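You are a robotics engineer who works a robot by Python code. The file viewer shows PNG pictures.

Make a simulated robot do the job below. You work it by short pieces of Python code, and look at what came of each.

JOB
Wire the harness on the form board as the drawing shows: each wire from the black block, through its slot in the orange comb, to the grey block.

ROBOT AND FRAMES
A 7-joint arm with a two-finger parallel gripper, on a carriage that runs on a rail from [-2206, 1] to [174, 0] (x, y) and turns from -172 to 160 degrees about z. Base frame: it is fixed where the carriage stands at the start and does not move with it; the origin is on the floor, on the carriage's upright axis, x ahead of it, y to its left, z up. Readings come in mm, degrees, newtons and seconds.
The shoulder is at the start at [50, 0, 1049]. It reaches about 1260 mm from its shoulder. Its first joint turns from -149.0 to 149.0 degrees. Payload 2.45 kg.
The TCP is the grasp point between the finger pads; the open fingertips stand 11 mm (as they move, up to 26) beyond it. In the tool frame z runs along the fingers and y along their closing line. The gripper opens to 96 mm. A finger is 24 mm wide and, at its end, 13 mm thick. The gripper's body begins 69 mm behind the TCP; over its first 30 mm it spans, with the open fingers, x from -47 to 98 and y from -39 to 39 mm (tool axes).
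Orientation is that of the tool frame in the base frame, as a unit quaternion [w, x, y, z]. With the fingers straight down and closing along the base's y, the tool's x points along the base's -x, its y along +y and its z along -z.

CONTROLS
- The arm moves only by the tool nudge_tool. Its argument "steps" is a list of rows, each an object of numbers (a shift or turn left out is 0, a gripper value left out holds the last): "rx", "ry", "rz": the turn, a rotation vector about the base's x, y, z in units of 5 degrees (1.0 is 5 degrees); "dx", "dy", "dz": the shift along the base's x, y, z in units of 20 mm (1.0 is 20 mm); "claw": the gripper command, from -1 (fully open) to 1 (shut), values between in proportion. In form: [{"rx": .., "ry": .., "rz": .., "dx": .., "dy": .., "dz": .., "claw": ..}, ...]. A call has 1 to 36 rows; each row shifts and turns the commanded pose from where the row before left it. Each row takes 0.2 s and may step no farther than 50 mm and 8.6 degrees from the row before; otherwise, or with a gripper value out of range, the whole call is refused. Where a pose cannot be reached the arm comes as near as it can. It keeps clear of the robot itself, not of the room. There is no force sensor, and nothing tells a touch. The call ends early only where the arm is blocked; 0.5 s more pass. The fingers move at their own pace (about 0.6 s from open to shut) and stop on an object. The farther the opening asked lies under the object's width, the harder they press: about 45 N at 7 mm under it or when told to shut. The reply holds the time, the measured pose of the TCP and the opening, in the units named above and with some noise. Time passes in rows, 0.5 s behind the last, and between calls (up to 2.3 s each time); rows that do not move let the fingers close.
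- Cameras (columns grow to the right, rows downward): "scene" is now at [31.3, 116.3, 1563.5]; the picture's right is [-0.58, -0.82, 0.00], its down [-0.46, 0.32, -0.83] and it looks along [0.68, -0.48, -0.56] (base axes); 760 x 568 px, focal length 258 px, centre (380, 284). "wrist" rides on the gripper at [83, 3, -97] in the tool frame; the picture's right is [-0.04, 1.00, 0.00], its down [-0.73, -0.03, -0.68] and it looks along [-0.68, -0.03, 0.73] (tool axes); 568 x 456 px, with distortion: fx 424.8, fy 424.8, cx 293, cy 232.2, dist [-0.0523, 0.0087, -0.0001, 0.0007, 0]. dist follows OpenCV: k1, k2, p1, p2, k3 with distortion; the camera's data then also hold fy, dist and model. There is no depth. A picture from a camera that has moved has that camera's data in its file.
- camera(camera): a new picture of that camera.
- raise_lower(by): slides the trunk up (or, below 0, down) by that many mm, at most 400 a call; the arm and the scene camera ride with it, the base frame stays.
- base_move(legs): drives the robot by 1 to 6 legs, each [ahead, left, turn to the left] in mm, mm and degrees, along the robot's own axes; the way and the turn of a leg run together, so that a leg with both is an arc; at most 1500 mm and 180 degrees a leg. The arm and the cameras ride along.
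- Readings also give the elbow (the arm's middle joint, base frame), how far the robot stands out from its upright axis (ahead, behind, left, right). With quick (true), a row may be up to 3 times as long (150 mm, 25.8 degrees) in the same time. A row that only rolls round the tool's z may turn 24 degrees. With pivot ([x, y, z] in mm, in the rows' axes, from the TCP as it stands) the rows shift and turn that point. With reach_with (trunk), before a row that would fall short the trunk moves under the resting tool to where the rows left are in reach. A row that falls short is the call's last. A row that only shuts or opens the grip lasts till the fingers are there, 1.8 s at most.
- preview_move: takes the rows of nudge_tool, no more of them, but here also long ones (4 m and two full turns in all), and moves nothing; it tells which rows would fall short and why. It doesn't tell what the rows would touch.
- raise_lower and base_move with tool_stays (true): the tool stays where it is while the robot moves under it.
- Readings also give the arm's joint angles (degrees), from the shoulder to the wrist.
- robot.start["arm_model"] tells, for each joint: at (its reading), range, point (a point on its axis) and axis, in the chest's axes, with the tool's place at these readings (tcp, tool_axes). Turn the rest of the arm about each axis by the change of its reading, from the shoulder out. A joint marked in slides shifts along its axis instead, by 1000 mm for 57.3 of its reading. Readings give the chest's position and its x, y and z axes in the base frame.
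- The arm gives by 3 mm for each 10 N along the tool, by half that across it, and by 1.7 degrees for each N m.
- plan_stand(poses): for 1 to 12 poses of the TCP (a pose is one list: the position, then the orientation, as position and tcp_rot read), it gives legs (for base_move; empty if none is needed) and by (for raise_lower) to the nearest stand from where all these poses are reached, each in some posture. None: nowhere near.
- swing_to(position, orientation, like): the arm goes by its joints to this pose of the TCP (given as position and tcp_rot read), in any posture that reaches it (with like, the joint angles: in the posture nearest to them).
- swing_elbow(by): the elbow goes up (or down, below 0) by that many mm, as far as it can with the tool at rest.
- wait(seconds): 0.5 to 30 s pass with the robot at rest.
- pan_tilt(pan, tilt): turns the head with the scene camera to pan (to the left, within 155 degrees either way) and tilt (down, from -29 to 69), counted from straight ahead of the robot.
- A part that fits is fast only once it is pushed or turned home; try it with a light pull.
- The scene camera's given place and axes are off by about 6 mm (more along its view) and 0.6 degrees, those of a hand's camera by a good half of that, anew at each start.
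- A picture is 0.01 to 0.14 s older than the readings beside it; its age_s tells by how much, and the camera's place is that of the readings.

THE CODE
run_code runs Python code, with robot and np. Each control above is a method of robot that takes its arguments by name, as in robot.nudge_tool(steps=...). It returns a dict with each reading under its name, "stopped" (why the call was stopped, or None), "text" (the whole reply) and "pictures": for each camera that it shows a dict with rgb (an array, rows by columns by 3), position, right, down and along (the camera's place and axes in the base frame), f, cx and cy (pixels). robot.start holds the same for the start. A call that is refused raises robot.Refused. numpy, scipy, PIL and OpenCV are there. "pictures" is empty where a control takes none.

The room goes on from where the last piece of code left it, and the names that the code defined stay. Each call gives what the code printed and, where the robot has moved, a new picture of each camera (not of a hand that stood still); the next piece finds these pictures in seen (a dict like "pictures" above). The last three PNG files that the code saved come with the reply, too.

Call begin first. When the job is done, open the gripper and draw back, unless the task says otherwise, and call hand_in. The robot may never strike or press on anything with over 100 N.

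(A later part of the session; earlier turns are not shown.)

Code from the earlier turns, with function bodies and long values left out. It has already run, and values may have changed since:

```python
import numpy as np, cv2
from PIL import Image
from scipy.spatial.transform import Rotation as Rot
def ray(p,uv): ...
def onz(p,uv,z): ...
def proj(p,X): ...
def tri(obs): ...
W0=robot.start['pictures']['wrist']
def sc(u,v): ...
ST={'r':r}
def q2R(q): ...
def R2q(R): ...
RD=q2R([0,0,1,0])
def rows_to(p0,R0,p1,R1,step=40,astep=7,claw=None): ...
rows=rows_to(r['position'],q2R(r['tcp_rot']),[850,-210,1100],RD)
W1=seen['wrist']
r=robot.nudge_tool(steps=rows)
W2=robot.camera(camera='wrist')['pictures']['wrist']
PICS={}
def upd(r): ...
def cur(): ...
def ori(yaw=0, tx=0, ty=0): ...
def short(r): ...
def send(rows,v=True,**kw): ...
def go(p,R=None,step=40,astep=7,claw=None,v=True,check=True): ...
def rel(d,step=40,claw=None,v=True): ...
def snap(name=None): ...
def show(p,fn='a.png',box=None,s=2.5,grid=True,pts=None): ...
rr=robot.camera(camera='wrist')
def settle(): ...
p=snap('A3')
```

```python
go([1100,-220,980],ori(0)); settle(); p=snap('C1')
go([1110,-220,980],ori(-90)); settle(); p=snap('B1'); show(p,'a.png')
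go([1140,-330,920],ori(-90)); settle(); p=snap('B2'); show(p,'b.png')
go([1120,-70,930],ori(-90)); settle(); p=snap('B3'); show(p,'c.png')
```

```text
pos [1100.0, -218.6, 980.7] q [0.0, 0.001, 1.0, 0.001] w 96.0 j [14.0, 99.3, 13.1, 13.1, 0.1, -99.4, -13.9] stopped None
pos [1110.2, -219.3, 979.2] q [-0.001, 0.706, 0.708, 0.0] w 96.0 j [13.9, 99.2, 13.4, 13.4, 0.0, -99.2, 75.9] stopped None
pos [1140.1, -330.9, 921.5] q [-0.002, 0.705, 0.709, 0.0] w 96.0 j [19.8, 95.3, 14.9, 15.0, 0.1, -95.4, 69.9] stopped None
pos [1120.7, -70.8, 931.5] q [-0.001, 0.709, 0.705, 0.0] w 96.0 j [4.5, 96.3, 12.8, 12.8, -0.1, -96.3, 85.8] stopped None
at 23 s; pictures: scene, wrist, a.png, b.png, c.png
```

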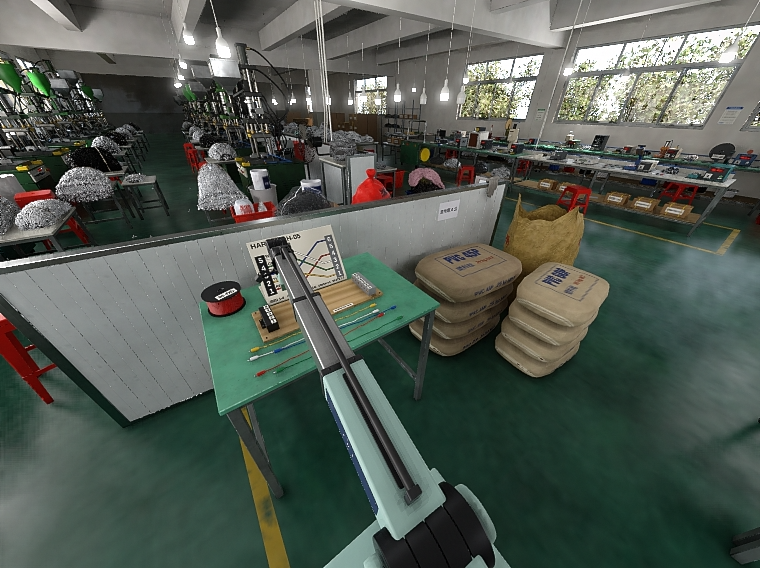

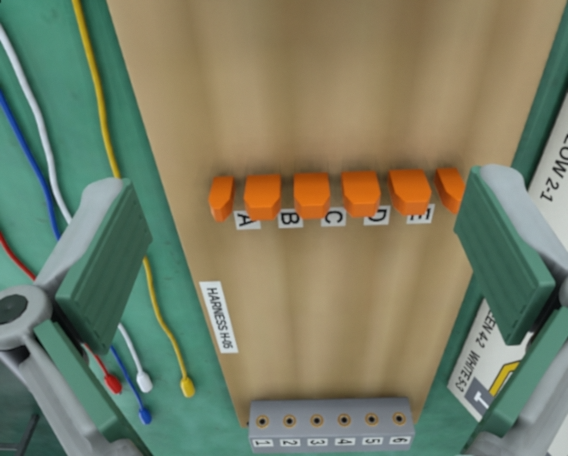

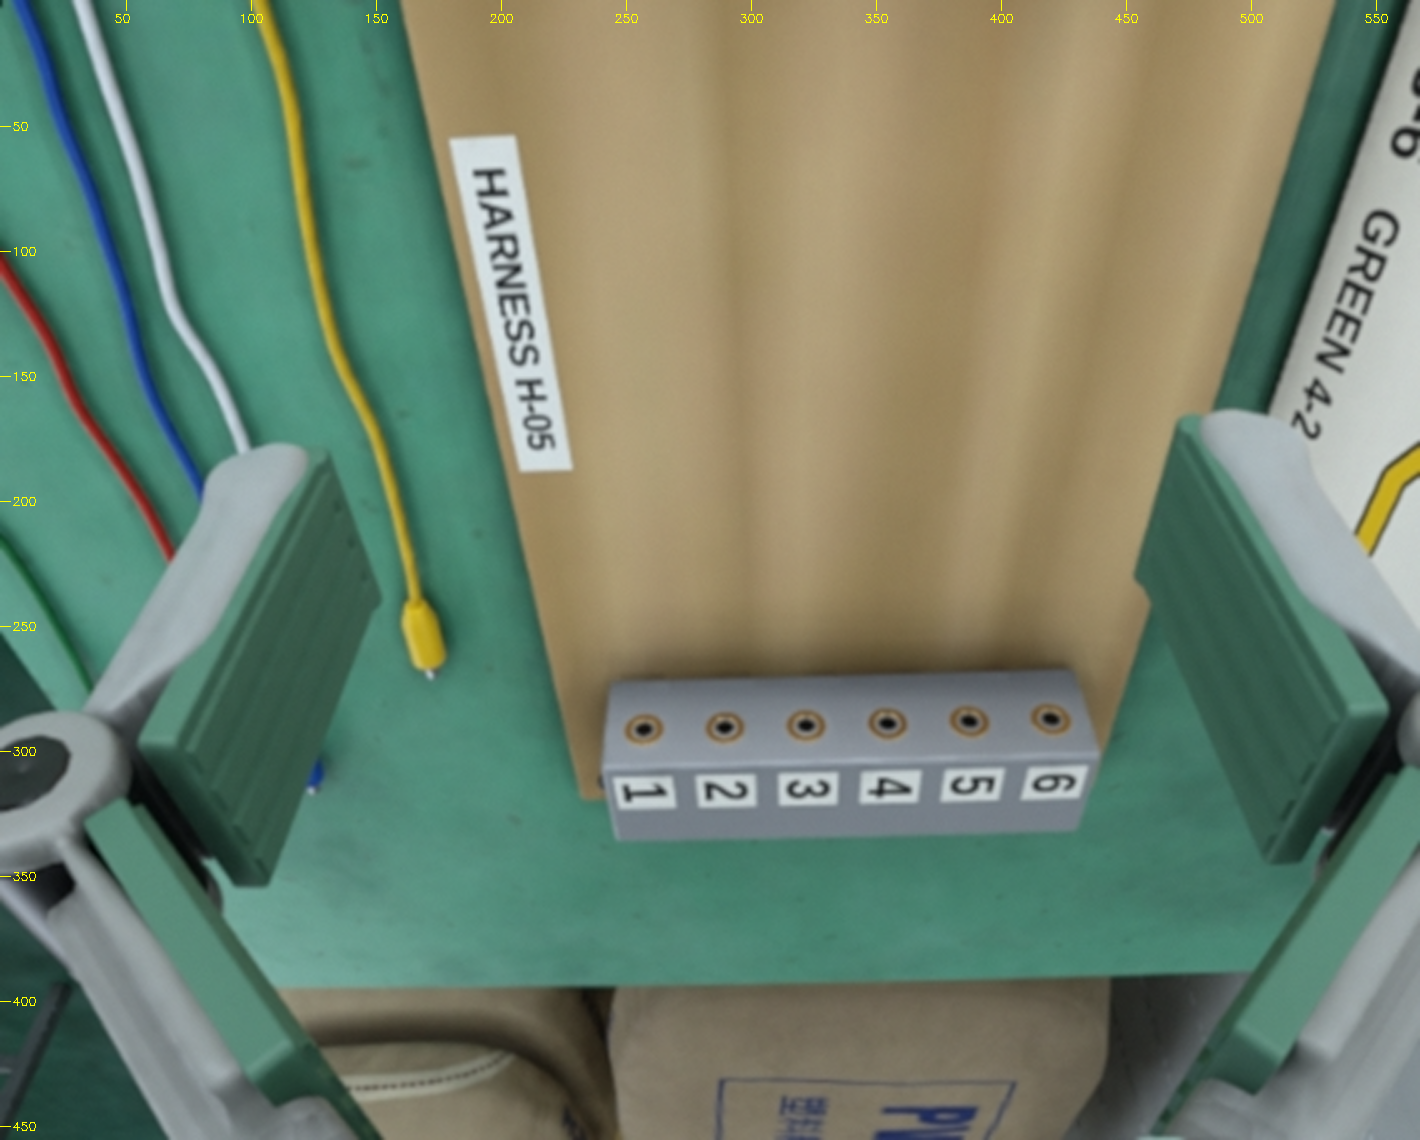

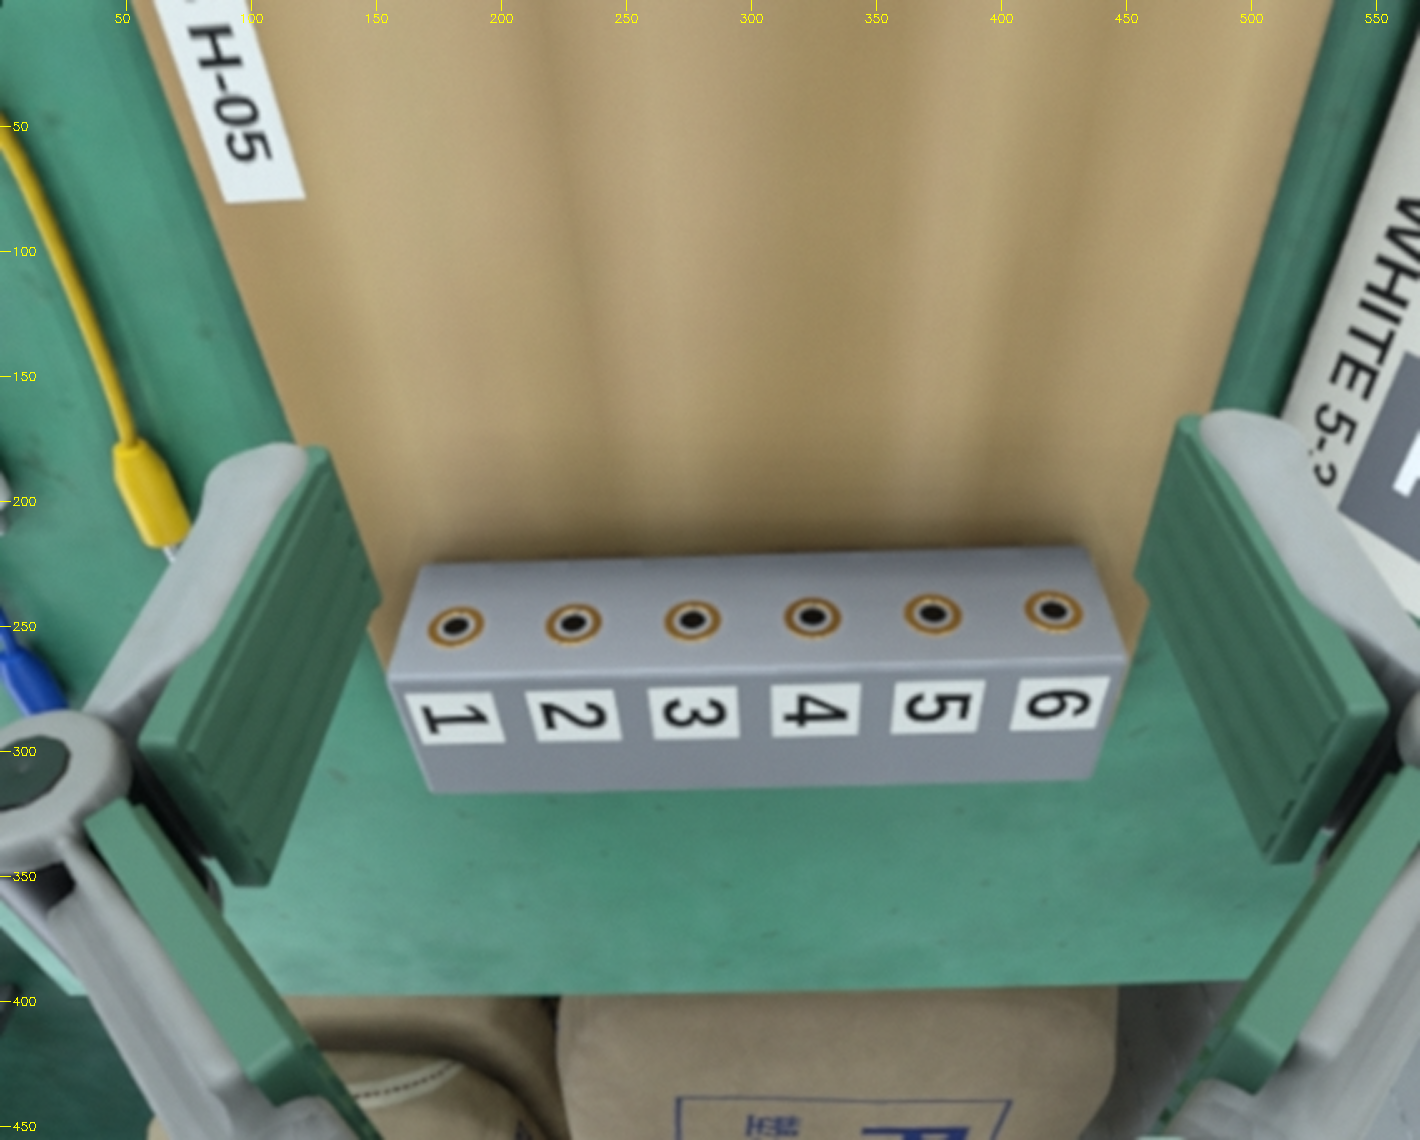

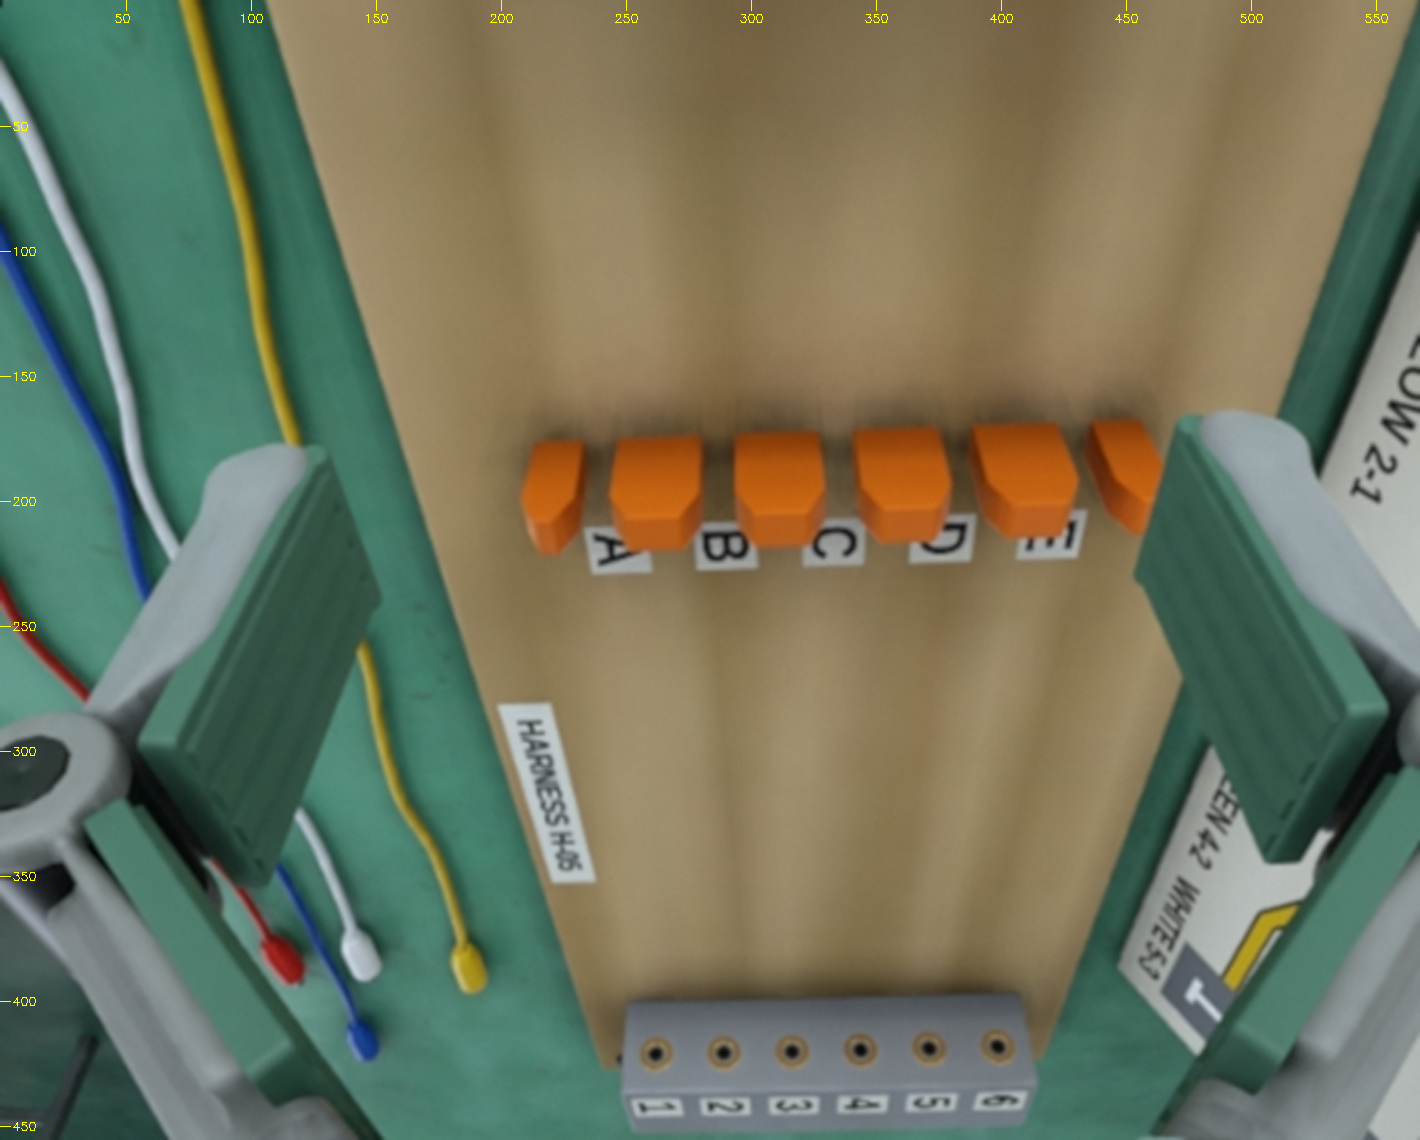

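```python
def z2(u,v,s=2.5,x0=0,y0=0): return np.array([(u+.5)/s-.5+x0,(v+.5)/s-.5+y0])
def gray(p): return cv2.cvtColor(p['rgb'],cv2.COLOR_RGB2GRAY).astype(np.float32)
def ringc(p,uv,r=13):
    # centre of the brass ring
    im=p['rgb'].astype(np.float32); c=np.array(uv,float)
    s=np.clip(im[...,0]-im[...,2]-12,0,None)
    yy,xx=np.mgrid[:im.shape[0],:im.shape[1]]
    for _ in range(4):
        m=((xx-c[0])**2+(yy-c[1])**2<r*r); w=np.minimum(s,0.5*s[m].max())*m
        c=np.array([(w*xx).sum(),(w*yy).sum()])/w.sum()
    return c
def holec(p,uv,r):
    g=gray(p); c=np.array(uv,float); yy,xx=np.mgrid[:g.shape[0],:g.shape[1]]
    for _ in range(5):
        m=((xx-c[0])**2+((yy-c[1])*1.25)**2<r*r); lo,hi=g[m].min(),np.percentile(g[m],85)
        w=np.clip((lo+hi)/2-g,0,None)*m
        c=np.array([(w*xx).sum(),(w*yy).sum()])/w.sum()
    return c
def corner(p,uv,w=3):
    c=np.array([[uv]],np.float32)
    cv2.cornerSubPix(gray(p),c,(w,w),(-1,-1),(3,40,0.01)); return c[0,0].astype(float)
OBS={}
def add(n,k,uv): OBS.setdefault(n,{})[k]=np.array(uv,float)
for k,L,r in [('A1',[(812,685),(734,687),(655,689),(578,690),(501,692)],4.2),('A2',[(987,674),(872,677),(758,680),(644,683),(531,686)],6),('A3',[(896,968),(804,970),(712,972),(621,973),(531,975)],5)]:
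    for i,a in enumerate(L): add('K%d'%(i+1),k,holec(PICS[k],z2(*a),r))
for k,L,r in [('B1',[(644,729),(725,727),(806,725),(888,723),(969,721),(1051,719)],4.5),('B2',[(456,626),(573,623),(692,620),(812,617),(933,614),(1053,610)],6.5),('B3',[(656,1054),(724,1053),(792,1051),(861,1050),(929,1048),(997,1046)],4)]:
    for i,a in enumerate(L): add('G%d'%(i+1),k,holec(PICS[k],z2(*a),r))
for n in OBS:
    print(n,tri([(PICS[k],uv) for k,uv in OBS[n].items()]))
show(PICS['C1'],'a.png')
```

```text
K1 (array([1079.9,    1.5,  842.9]), [array([0.1, 0.8]), array([-0.1, -1.2]), array([-0.,  0.])])
K2 (array([1107.8,    2. ,  842.6]), [array([0. , 0.8]), array([ 0. , -1.1]), array([-0.1, -0. ])])
K3 (array([1135.8,    2.4,  842.3]), [array([-0. ,  0.8]), array([ 0.2, -1.1]), array([-0.2, -0. ])])
K4 (array([1163.9,    2.2,  842.5]), [array([0. , 0.9]), array([ 0.4, -1.3]), array([-0.4, -0. ])])
K5 (array([1191.9,    2.2,  842.5]), [array([-0.1,  0.9]), array([ 0.6, -1.3]), array([-0.4,  0. ])])
G1 (array([1072. , -419.4,  845.4]), [array([0.5, 0.2]), array([-0.9,  0.1]), array([ 0.1, -0.3])])
G2 (array([1099.8, -419.2,  845.5]), [array([0.6, 0.2]), array([-0.7, -0. ]), array([-0.1, -0.2])])
G3 (array([1127.5, -418.6,  845.9]), [array([0.6, 0.2]), array([-0.5, -0.1]), array([-0.2, -0.2])])
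G4 (array([1155.1, -418.6,  845.8]), [array([0.6, 0.2]), array([-0.4, -0.2]), array([-0.3, -0.1])])
G5 (array([1182.8, -418.3,  846. ]), [array([0.7, 0.3]), array([-0.2, -0.3]), array([-0.5, -0.2])])
G6 (array([1210.4, -418.2,  846. ]), [array([0.6, 0.4]), array([-0.1, -0.3]), array([-0.5, -0.2])])
at 23 s; pictures: a.png
```

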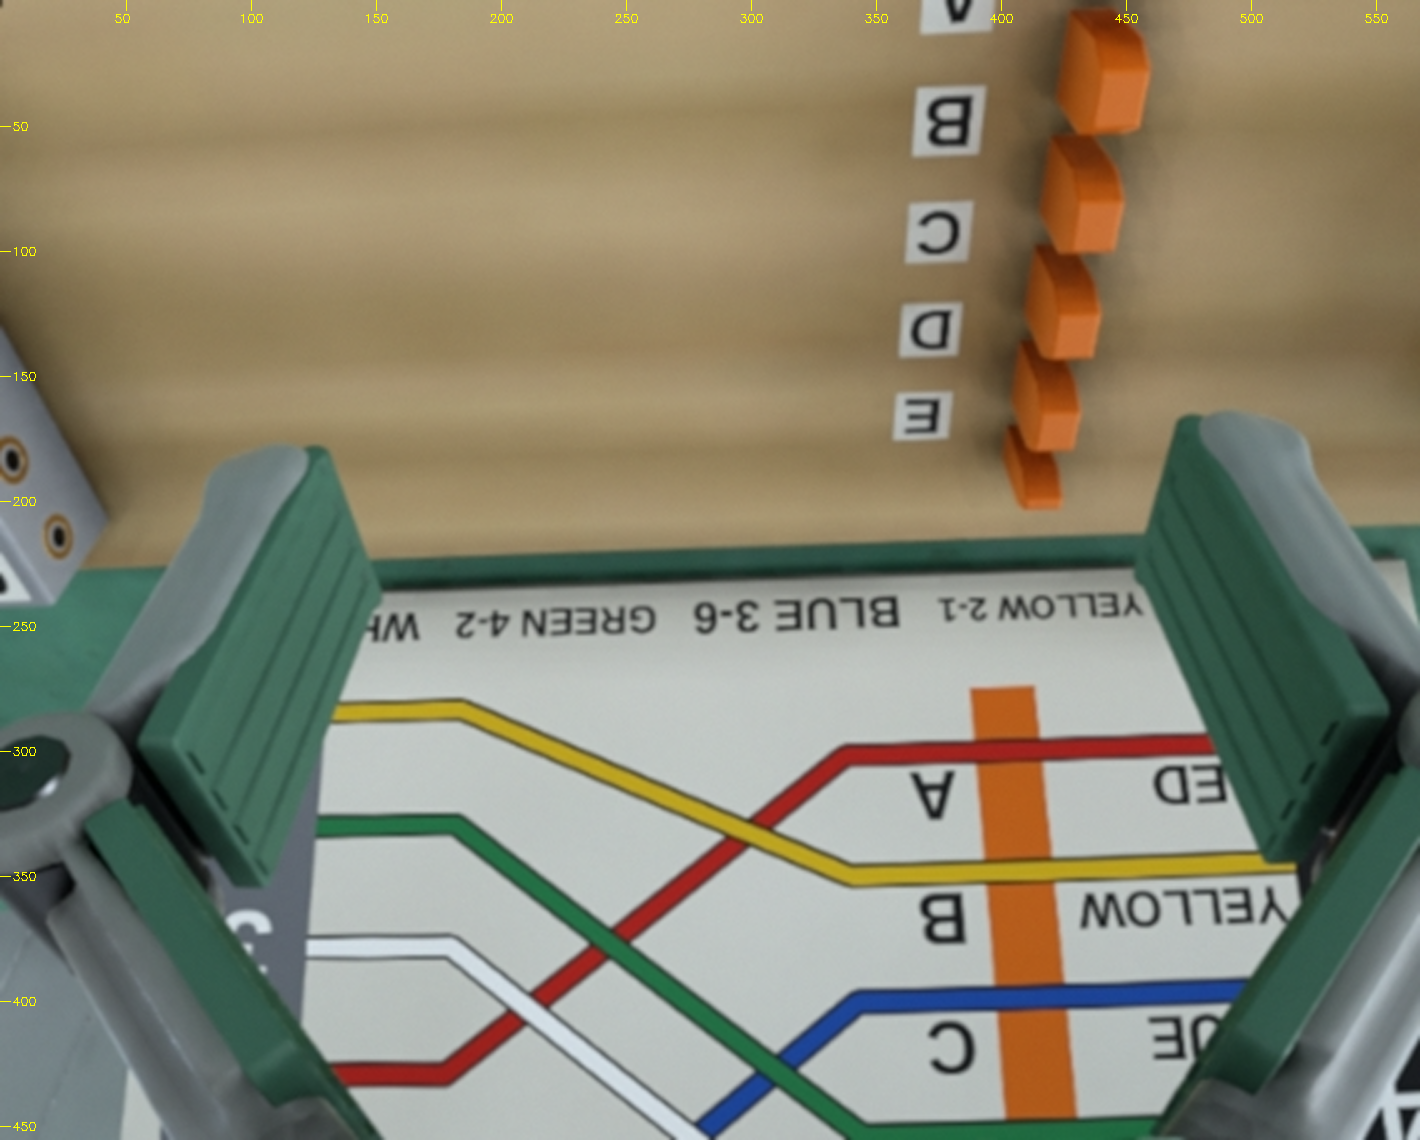

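```python
labs={'A1':{'E':[(358,163),(416,160),(372,221),(430,219)],'D':[(462,157),(522,155),(472,216),(531,214)],'C':[(567,152),(629,150),(575,212),(634,209)],'B':[(674,147),(736,145),(678,208),(739,205)],'A':[(781,143),(843,141),(783,203),(844,201)]},
'A3':{'E':[(349,446),(426,443),(367,506),(441,503)],'D':[(483,440),(561,437),(495,501),(571,498)],'C':[(619,434),(698,431),(627,496),(703,493)],'B':[(756,428),(836,426),(759,491),(836,489)],'A':[(894,423),(976,420),(892,486),(969,484)]}}
nm=['hl','ll','hh','lh']
for k in labs:
    for L in labs[k]:
        for j,a in enumerate(labs[k][L]): add('L'+L+nm[j],k,corner(PICS[k],z2(*a)))
nmC=['ll','lh','hl','hh']
for L,cs in {'B':[(917,88),(986,85),(912,157),(980,154)],'C':[(909,203),(973,201),(905,263),(968,261)],'D':[(903,304),(962,303),(899,357),(958,355)],'E':[(896,393),(952,392),(893,440),(948,439)]}.items():
    for j,a in enumerate(cs): add('L'+L+nmC[j],'C1',corner(PICS['C1'],z2(*a)))
for L,cs in {'A':[(592,574),(652,572)],'B':[(698,570),(757,568)],'C':[(805,567),(864,565)],'D':[(910,563),(969,561)],'E':[(1017,559),(1076,557)]}.items():
    for j,a in enumerate(cs): add('L'+L+['ll','hl'][j],'B3',corner(PICS['B3'],z2(*a)))
for k,cs in {'B1':[(450,139),(515,135),(521,471),(573,469)],'B3':[(499,705),(550,703),(554,882),(596,881)]}.items():
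    for j,a in enumerate(cs): add('H'+['lh','hh','ll','hl'][j],k,corner(PICS[k],z2(*a)))
add('Hll','B2',corner(PICS['B2'],z2(226,202)));add('Hhl','B2',corner(PICS['B2'],z2(305,198)))
add('Hhh','A3',corner(PICS['A3'],z2(1127,160)));add('Hlh','A3',corner(PICS['A3'],z2(1222,157)))
add('G5','C1',holec(PICS['C1'],z2(12,460),4));add('G6','C1',holec(PICS['C1'],z2(59,537),4))
for n,a in {'Hll':(195,180),'Hlh':(286,178),'Hhl':(197,192),'Hhh':(286,190)}.items(): add(n,'W2',corner(PICS['W2'],a,2))
# camera vs tcp reading
for k in ['A1','A2','A3','C1','B1','B2','B3']:
    p=PICS[k];R=q2R(p['q']);print(k,R.inv().apply(p['position']-np.array(p['tcp'])),np.round(R.inv().apply(np.array([p['right'],p['down'],p['along']])),4).ravel().tolist())
from scipy.optimize import least_squares
def campose(p,he,dp=None):
    Rc=np.array([p['right'],p['down'],p['along']]).T
    U,_,Vt=np.linalg.svd(Rc);Rc=U@Vt
    pos=np.array(p['position'])+Rc@he[:3]; Rc=Rc@Rot.from_rotvec(np.radians(he[3:6])).as_matrix()
    if dp is not None:
        pos=pos+dp[:3]; Rc=Rot.from_rotvec(np.radians(dp[3:])).as_matrix()@Rc
    q=dict(p);q['position']=pos;q['right'],q['down'],q['along']=Rc.T;return q
def BA(sp=0.5,sr=0.15):
    names=[n for n in OBS if len(OBS[n])>1]; keys=sorted({k for n in names for k in OBS[n]})
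    X0=np.array([tri([(PICS[k],uv) for k,uv in OBS[n].items()])[0] for n in names])
    idx={k:[i for i,n in enumerate(names) if k in OBS[n]] for k in keys}
    UV={k:np.array([OBS[names[i]][k] for i in idx[k]]) for k in keys}
    def f(x):
        he=x[:6];dp=x[6:6+6*len(keys)].reshape(-1,6);X=x[6+6*len(keys):].reshape(-1,3)
        res=[he[:3]/2.5,he[3:]/0.3,(dp[:,:3]/sp).ravel(),(dp[:,3:]/sr).ravel()]
        for j,k in enumerate(keys):
            res.append(((proj(campose(PICS[k],he,dp[j]),X[idx[k]])-UV[k])/0.35).ravel())
        return np.concatenate(res)
    s=least_squares(f,np.r_[np.zeros(6+6*len(keys)),X0.ravel()],loss='soft_l1')
    x=s.x;C=np.linalg.inv(s.jac.T@s.jac)
    print('he',np.round(x[:6],2).tolist(),'sd',np.round(np.sqrt(np.diag(C))[:6],2).tolist(),'rms',np.sqrt(np.mean(s.fun**2)))
    dp=x[6:6+6*len(keys)].reshape(-1,6)
    return x[:6],dict(zip(keys,dp)),dict(zip(names,x[6+6*len(keys):].reshape(-1,3)))
HE,DP,PT=BA()
for k in DP: print(k,np.round(DP[k],2).tolist())
for n in PT: print(n,PT[n])
```

```text
A1 [ 83.6   4.1 -96.6] [-0.0397, 0.9992, -0.0013, -0.7315, -0.0299, -0.6812, -0.6807, -0.0261, 0.732]
A2 [ 83.4   4.9 -98.2] [-0.0421, 0.9991, 0.0016, -0.7321, -0.0299, -0.6805, -0.6799, -0.0299, 0.7327]
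A3 [ 81.4   3.6 -96.8] [-0.0413, 0.9992, -0.0014, -0.7348, -0.0313, -0.6775, -0.6771, -0.027, 0.7355]
C1 [ 83.    4.1 -97.4] [-0.0391, 0.9992, -0.0002, -0.7344, -0.0289, -0.6781, -0.6777, -0.0263, 0.7349]
B1 [ 81.5   3.2 -98.3] [-0.0404, 0.9991, 0.0025, -0.7347, -0.028, -0.6778, -0.6772, -0.0293, 0.7353]
B2 [ 84.    3.6 -97.8] [-0.0382, 0.9992, 0.0012, -0.7333, -0.0272, -0.6795, -0.6789, -0.0269, 0.7337]
B3 [ 83.2   1.8 -98.3] [-0.0387, 0.9992, -0.0012, -0.7327, -0.0291, -0.6799, -0.6794, -0.0255, 0.7333]
he [-2.08, 1.65, 1.4, -0.17, -0.04, -0.03] sd [0.55, 2.21, 2.36, 0.16, 0.14, 0.14] rms 0.5692938958521533
A1 [-0.1, 0.26, 0.24, 0.13, 0.01, -0.02]
A2 [-0.03, 0.22, -0.18, 0.0, 0.02, 0.0]
A3 [-0.0, -0.49, 0.35, 0.04, -0.02, -0.01]
B1 [0.08, 0.39, 0.12, 0.03, -0.11, -0.01]
B2 [-0.03, -0.01, 0.08, -0.0, 0.02, 0.01]
B3 [-0.04, -0.18, -0.65, 0.19, 0.06, 0.02]
C1 [0.06, -0.31, -0.29, -0.03, 0.04, -0.06]
W2 [0.06, 0.05, 0.13, -0.0, -0.11, 0.05]
K1 [1082.1    5.   843.8]
K2 [1110.2    5.4  843.5]
K3 [1138.2    5.9  843.2]
K4 [1166.4    5.7  843.3]
K5 [1194.4    5.8  843.3]
G1 [1069.3 -424.2  843.9]
G2 [1097.2 -424.3  843.7]
G3 [1125.2 -424.   843.9]
G4 [1153.2 -424.1  843.7]
G5 [1181.2 -424.   843.7]
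G6 [1209.2 -423.9  843.8]
LEhl [1202.3 -177.6  820.9]
LEll [1186.4 -177.5  820.8]
LEhh [1202.1 -161.8  820.9]
LElh [1186.3 -161.9  820.8]
LDhl [1174.4 -177.7  820.8]
LDll [1158.5 -177.7  820.7]
LDhh [1174.2 -161.9  821. ]
LDlh [1158.5 -162.   821. ]
LChl [1146.5 -177.7  820.7]
LCll [1130.5 -177.6  820.6]
LChh [1146.4 -161.9  820.9]
LClh [1130.5 -162.   820.5]
LBhl [1118.5 -177.8  820.7]
LBll [1102.7 -177.8  820.8]
LBhh [1118.5 -161.9  820.6]
LBlh [1102.7 -161.9  820.6]
LAhl [1090.7 -177.9  820.9]
LAll [1074.7 -177.3  819.7]
LAhh [1090.5 -161.7  820.3]
LAlh [1075.  -162.3  821.3]
Hlh [1039.  -229.9  821. ]
Hhh [1054.7 -229.8  820.6]
Hll [1039.3 -329.7  820.6]
Hhl [1054.9 -329.8  820.3]
at 23 s; pictures: none, as the robot has not moved
```

```python
def look(name,target,R,dist):
    c=R.apply([83,3,-97]); a=R.apply([-0.68,-0.03,0.73])
    p=np.array(target)-a*dist-c
    print(name,p); go(p,R,v=False); settle(); return snap(name)
T=[1135,-165,825]
go([1110,-120,980],ori(-90),v=False)
look('D1',T,ori(-90,tx=30),260)
look('D2',T,ori(-90,tx=15,ty=-25),270)
go([1080,-170,990],ori(0),v=False)
look('D3',T,ori(0,ty=25),250)
look('D4',T,ori(0,tx=25),280)
look('D5',T,ori(0,tx=-25),280)
go([1080,-170,990],ori(45),v=False)
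look('D6',T,ori(90,tx=-30),260)
look('D7',T,ori(90,tx=-15,ty=-25),270)
ims=[PICS['D%d'%i]['rgb'] for i in range(1,8)]
ims.append(ims[0]*0)
Image.fromarray(np.vstack([np.hstack(ims[:4]),np.hstack(ims[4:])])).resize((1700,682)).save('a.png')
```

```text
D1 [1139.8 -130.2  952.3]
D2 [1087.8  -93.7  938.4]
D3 [1092.3 -160.5  939.3]
Traceback (most recent call last):
  File "code11", line 11, in <module>
    look('D3',T,ori(0,ty=25),250)
    ~~~~^^^^^^^^^^^^^^^^^^^^^^^^^
  File "code11", line 5, in look
    print(name,p); go(p,R,v=False); settle(); return snap(name)
                   ~~^^^^^^^^^^^^^
  File "code6", line 32, in go
    raise RuntimeError(t)
RuntimeError: would fall short: row 4 (row 4: joint 6 at its end (1 is at the shoulder); short by 11.0 mm and 6.0 degrees; the last pose is in reach with the trunk moved by 100.0 mm; with reach_with the robot looks for a place from which the rows are in reach)
at 31 s; pictures: scene, wrist
```

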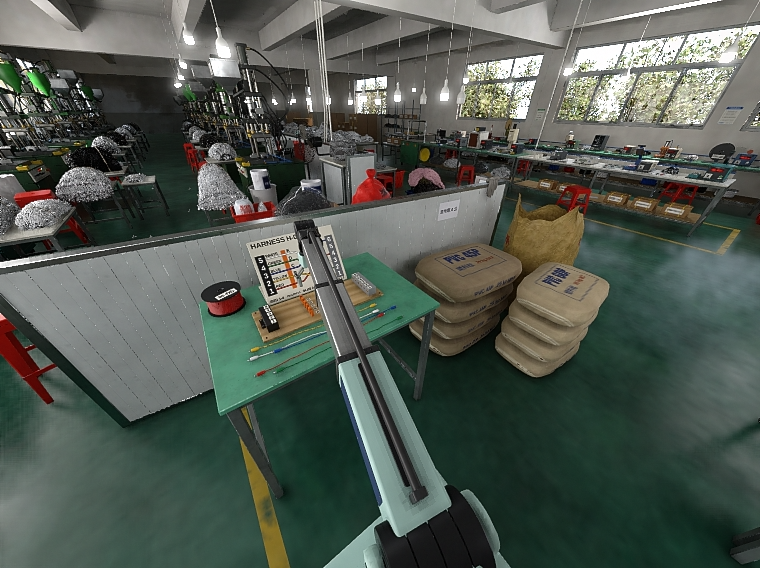

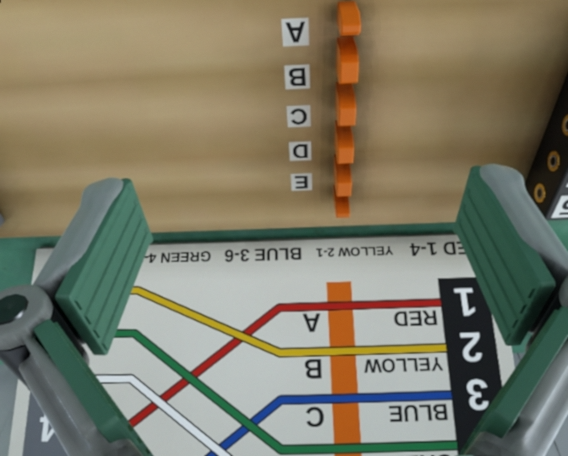

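```python
settle();snap('D3')
look('D4',T,ori(0,tx=25),280)
look('D5',T,ori(0,tx=-25),280)
go([1080,-170,990],ori(45),v=False)
look('D6',T,ori(90,tx=-30),260)
look('D7',T,ori(90,tx=-15,ty=-25),270)
FM=np.zeros((456,568),np.uint8)
cv2.fillPoly(FM,[np.array([(0,275),(30,275),(78,178),(135,170),(160,240),(112,358),(160,456),(0,456)]),np.array([(568,270),(530,165),(466,158),(448,235),(498,348),(455,456),(568,456)])],1)
def auto(k):
    p=campose(PICS[k],HE); out=[]
    for n,X in PT.items():
        if n[0] not in 'LH': continue
        if (X-p['position'])@p['along']<50: continue
        uv=proj(p,X)[0]
        if not(8<uv[0]<560 and 8<uv[1]<448) or FM[int(uv[1]),int(uv[0])]: continue
        patch=p['rgb'][int(uv[1])-6:int(uv[1])+7,int(uv[0])-6:int(uv[0])+7].astype(int)
        if ((patch[...,0]>2.2*patch[...,2])&(patch[...,0]>1.5*patch[...,1])).any(): continue
        c=corner(p,uv)
        if 1e-3<np.linalg.norm(c-uv)<4: add(n,k,c); out.append(c)
    return out
ims=[]
for i in range(1,8):
    k='D%d'%i; o=auto(k); im=PICS[k]['rgb'].copy()
    for c in o: cv2.circle(im,(int(round(c[0])),int(round(c[1]))),2,(255,0,255),-1)
    ims.append(im); print(k,len(o))
ims.append(ims[0]*0)
Image.fromarray(np.vstack([np.hstack(ims[:4]),np.hstack(ims[4:])])).resize((1700,682)).save('a.png')
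HE,DP,PT=BA()
for k in DP: print(k,np.round(DP[k],2).tolist())
for n in PT: 
    if n[0] in 'KG' or n[2:]=='hh': print(n,PT[n])
```

```text
D4 [1027.6 -205.5  924.6]
D5 [1027.6 -114.7  920.1]
D6 [1130.2 -199.8  952.3]
D7 [1078.5 -236.3  934.1]
D1 0
D2 5
D3 19
D4 1
D5 8
D6 4
D7 1
he [-2.11, 1.52, 1.95, -0.1, -0.06, 0.04] sd [0.56, 0.99, 1.08, 0.14, 0.13, 0.14] rms 1.2680081573264637
A1 [-0.15, 0.17, 0.24, 0.11, 0.04, -0.06]
A2 [-0.03, 0.07, -0.26, -0.05, 0.03, -0.01]
A3 [-0.07, -0.91, 0.59, -0.0, 0.06, -0.03]
B1 [-0.02, 0.31, 0.22, -0.0, -0.03, 0.01]
B2 [-0.18, -0.13, 0.12, -0.04, 0.11, 0.03]
B3 [0.29, 0.17, -0.46, 0.15, 0.14, 0.0]
C1 [-0.01, -0.29, -0.26, -0.08, 0.08, -0.08]
D2 [-0.0, -0.83, -0.76, 0.1, -0.18, 0.02]
D3 [-0.11, 0.03, -0.03, 0.02, 0.05, -0.21]
D4 [-0.05, 0.45, 0.05, 0.15, -0.0, 0.27]
D5 [0.06, -0.2, -0.61, 0.03, -0.01, 0.1]
D6 [0.1, 0.2, 0.57, 0.16, -0.06, 0.16]
D7 [0.18, 0.21, 0.16, 0.13, -0.08, -0.02]
W2 [0.03, 0.03, 0.15, -0.02, -0.1, 0.03]
K1 [1082.3    4.7  843. ]
K2 [1110.3    5.1  842.7]
K3 [1138.4    5.6  842.3]
K4 [1166.5    5.5  842.3]
K5 [1194.6    5.6  842.2]
G1 [1068.7 -424.7  843.2]
G2 [1096.7 -424.7  843. ]
G3 [1124.7 -424.4  843.2]
G4 [1152.7 -424.6  843. ]
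G5 [1180.7 -424.5  843. ]
G6 [1208.7 -424.4  843. ]
LEhh [1201.9 -162.3  820.1]
LDhh [1174.2 -162.1  819.7]
LChh [1146.2 -162.2  820.1]
LBhh [1118.3 -162.   819.5]
LAhh [1090.4 -162.1  819.9]
at 43 s; pictures: scene, wrist, a.png
```

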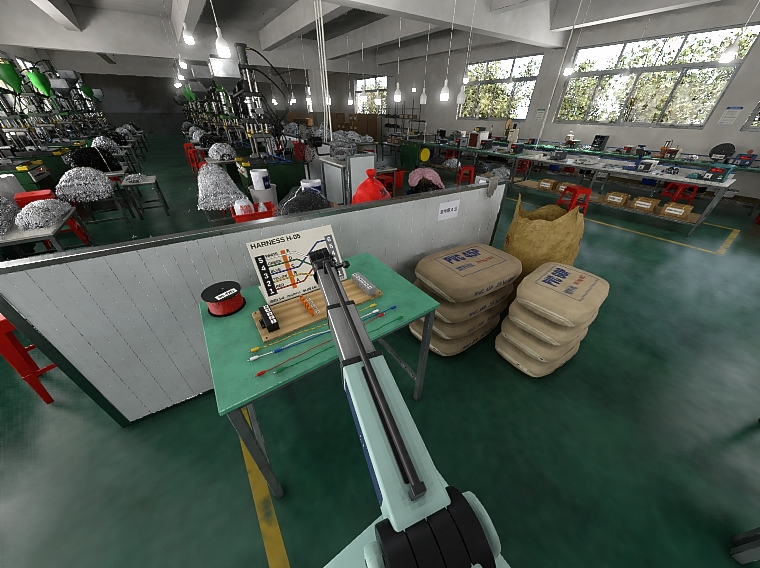

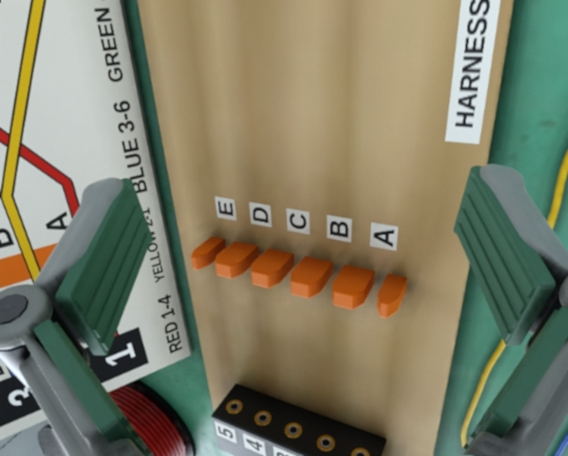

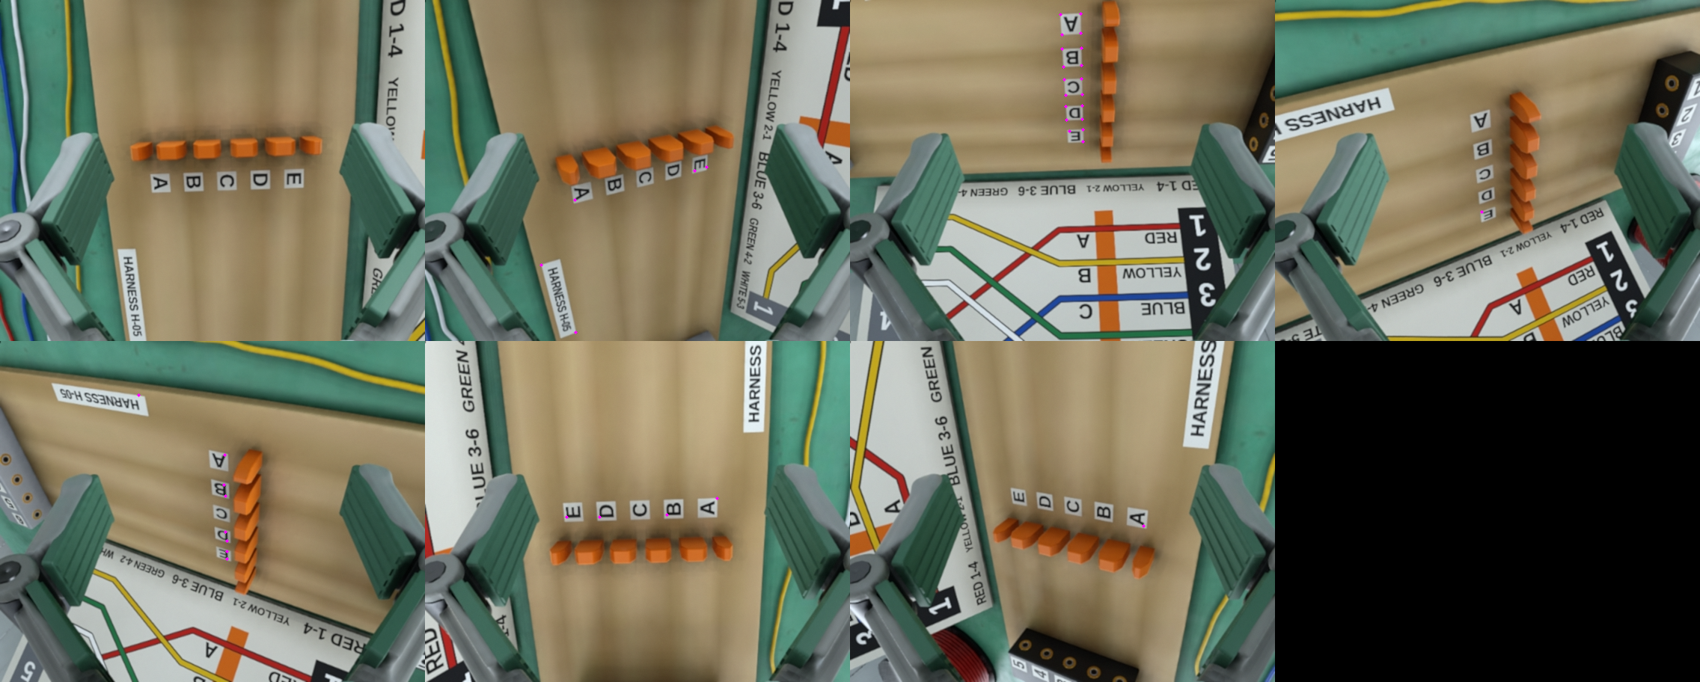

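```python
for n in OBS:
    for k in list(OBS[n]):
        if k[0]=='D': del OBS[n][k]
def quads(k):
    p=campose(PICS[k],HE); im=p['rgb'].astype(float)
    m=((im[...,2]>0.9*im[...,0])&(im[...,2]>150)&(im[...,0]>140)).astype(np.uint8)
    cs,_=cv2.findContours(m,cv2.RETR_EXTERNAL,cv2.CHAIN_APPROX_NONE)
    out=[]
    for L in 'ABCDE':
        names=['L'+L+s for s in ('ll','lh','hh','hl')]
        uv=proj(p,[PT[n] for n in names]); c0=uv.mean(0); a0=cv2.contourArea(uv.astype(np.float32))
        best=None
        for c in cs:
            h=cv2.convexHull(c);a=cv2.contourArea(h)
            if .65*a0<a<1.25*a0:
                M=cv2.moments(h);cc=np.array([M['m10'],M['m01']])/M['m00']
                if np.linalg.norm(cc-c0)<12: best=cc
        if best is None: continue
        for n,a in zip(names,uv+best-c0):
            patch=p['rgb'][int(a[1])-4:int(a[1])+5,int(a[0])-4:int(a[0])+5].astype(int)
            if ((patch[...,0]>2.5*patch[...,2])&(patch[...,0]>1.5*patch[...,1])).any(): continue
            c=corner(p,a)
            if 1e-3<np.linalg.norm(c-a)<1.5: add(n,k,c);out.append(c)
        print(k,L,best-c0,end='; ')
    print(len(out));return out
for i in range(1,8): quads('D%d'%i)
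HE,DP,PT=BA()
for k in DP: print(k,np.round(DP[k],2).tolist())
for n in PT: 
    if n[0] in 'KG' or n[2:]=='hh': print(n,PT[n])
```

```text
D1 A [0.9 5.4]; D1 C [1.2 5.4]; D1 D [0.4 4.9]; D1 E [0.9 4.6]; 15
0
D3 A [-0.2  0.4]; D3 B [0.4 0.6]; D3 C [-0.1  0.5]; D3 E [0.1 0.3]; 14
D4 A [-6.3  1.6]; D4 C [-5.3  1.6]; 8
D5 A [3.6 0.7]; D5 C [ 2.7 -0.2]; 4
D6 A [-2.4  2.4]; D6 B [-2.5  3.1]; D6 C [-2.5  3.2]; D6 D [-2.2  2.9]; D6 E [-1.8  3. ]; 20
D7 A [4.5 1.5]; D7 B [4.  1.5]; D7 C [3.2 1. ]; D7 E [2.7 0.6]; 14
he [-2.01, -2.55, 6.07, -0.16, -0.06, -0.01] sd [0.48, 0.8, 0.9, 0.13, 0.12, 0.13] rms 0.5508749338088362
A1 [-0.07, 0.08, 0.43, 0.09, -0.01, -0.02]
A2 [0.05, 0.11, -0.23, -0.04, -0.01, -0.02]
A3 [0.1, -0.84, 0.44, 0.0, -0.04, -0.01]
B1 [0.09, 0.32, 0.13, 0.01, -0.12, -0.0]
B2 [-0.0, -0.09, 0.09, -0.03, 0.01, 0.02]
B3 [0.04, -0.17, -0.64, 0.18, 0.03, 0.02]
C1 [0.07, -0.49, -0.3, -0.05, 0.03, -0.05]
D1 [-0.07, 0.01, -0.17, 0.02, 0.04, 0.01]
D3 [-0.14, -0.08, 0.08, -0.03, 0.02, -0.05]
D4 [-0.09, 0.33, 0.02, 0.11, 0.03, 0.03]
D5 [-0.05, -0.05, 0.02, -0.02, -0.0, -0.05]
D6 [-0.42, 0.14, 0.28, 0.08, 0.15, 0.01]
D7 [0.45, 0.3, -0.45, 0.03, -0.04, 0.1]
W2 [0.06, 0.03, 0.13, -0.02, -0.11, 0.05]
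K1 [1082.3    5.1  837.2]
K2 [1110.4    5.4  836.9]
K3 [1138.5    5.8  836.6]
K4 [1166.7    5.7  836.8]
K5 [1194.8    5.7  836.8]
G1 [1069.3 -424.6  837.5]
G2 [1097.2 -424.6  837.4]
G3 [1125.3 -424.3  837.6]
G4 [1153.3 -424.4  837.4]
G5 [1181.3 -424.3  837.5]
G6 [1209.2 -424.2  837.5]
LEhh [1202.4 -162.   814.3]
LDhh [1174.4 -162.1  814.4]
LChh [1146.6 -162.1  814.3]
LBhh [1118.6 -162.   813.9]
LAhh [1090.7 -162.1  814.1]
at 43 s; pictures: none, as the robot has not moved
```

```python
def cp(k): return campose(PICS[k] if isinstance(k,str) else k,HE)
def clawv(w): return float(np.clip(1-2*w/96,-1,1))
def grip(w,n=1):
    return send([dict(claw=clawv(w))]*n)
go([950,0,960],ori(90),v=False)
settle(); p=snap('P1'); show(p,'a.png')
go([940,90,870],ori(90),v=False)
settle(); p=snap('P2'); show(p,'b.png')
go([900,110,900],ori(90,tx=-25),v=False)
grip(30);settle(); p=snap('P3'); show(p,'c.png')
```

```text
pos [901.5, 108.9, 900.0] q [0.149, 0.691, -0.69, 0.154] w 29.9 j [-16.4, 93.8, 7.1, 7.1, -24.2, -99.9, -76.5] stopped None
at 51 s; pictures: scene, wrist, a.png, b.png, c.png
```

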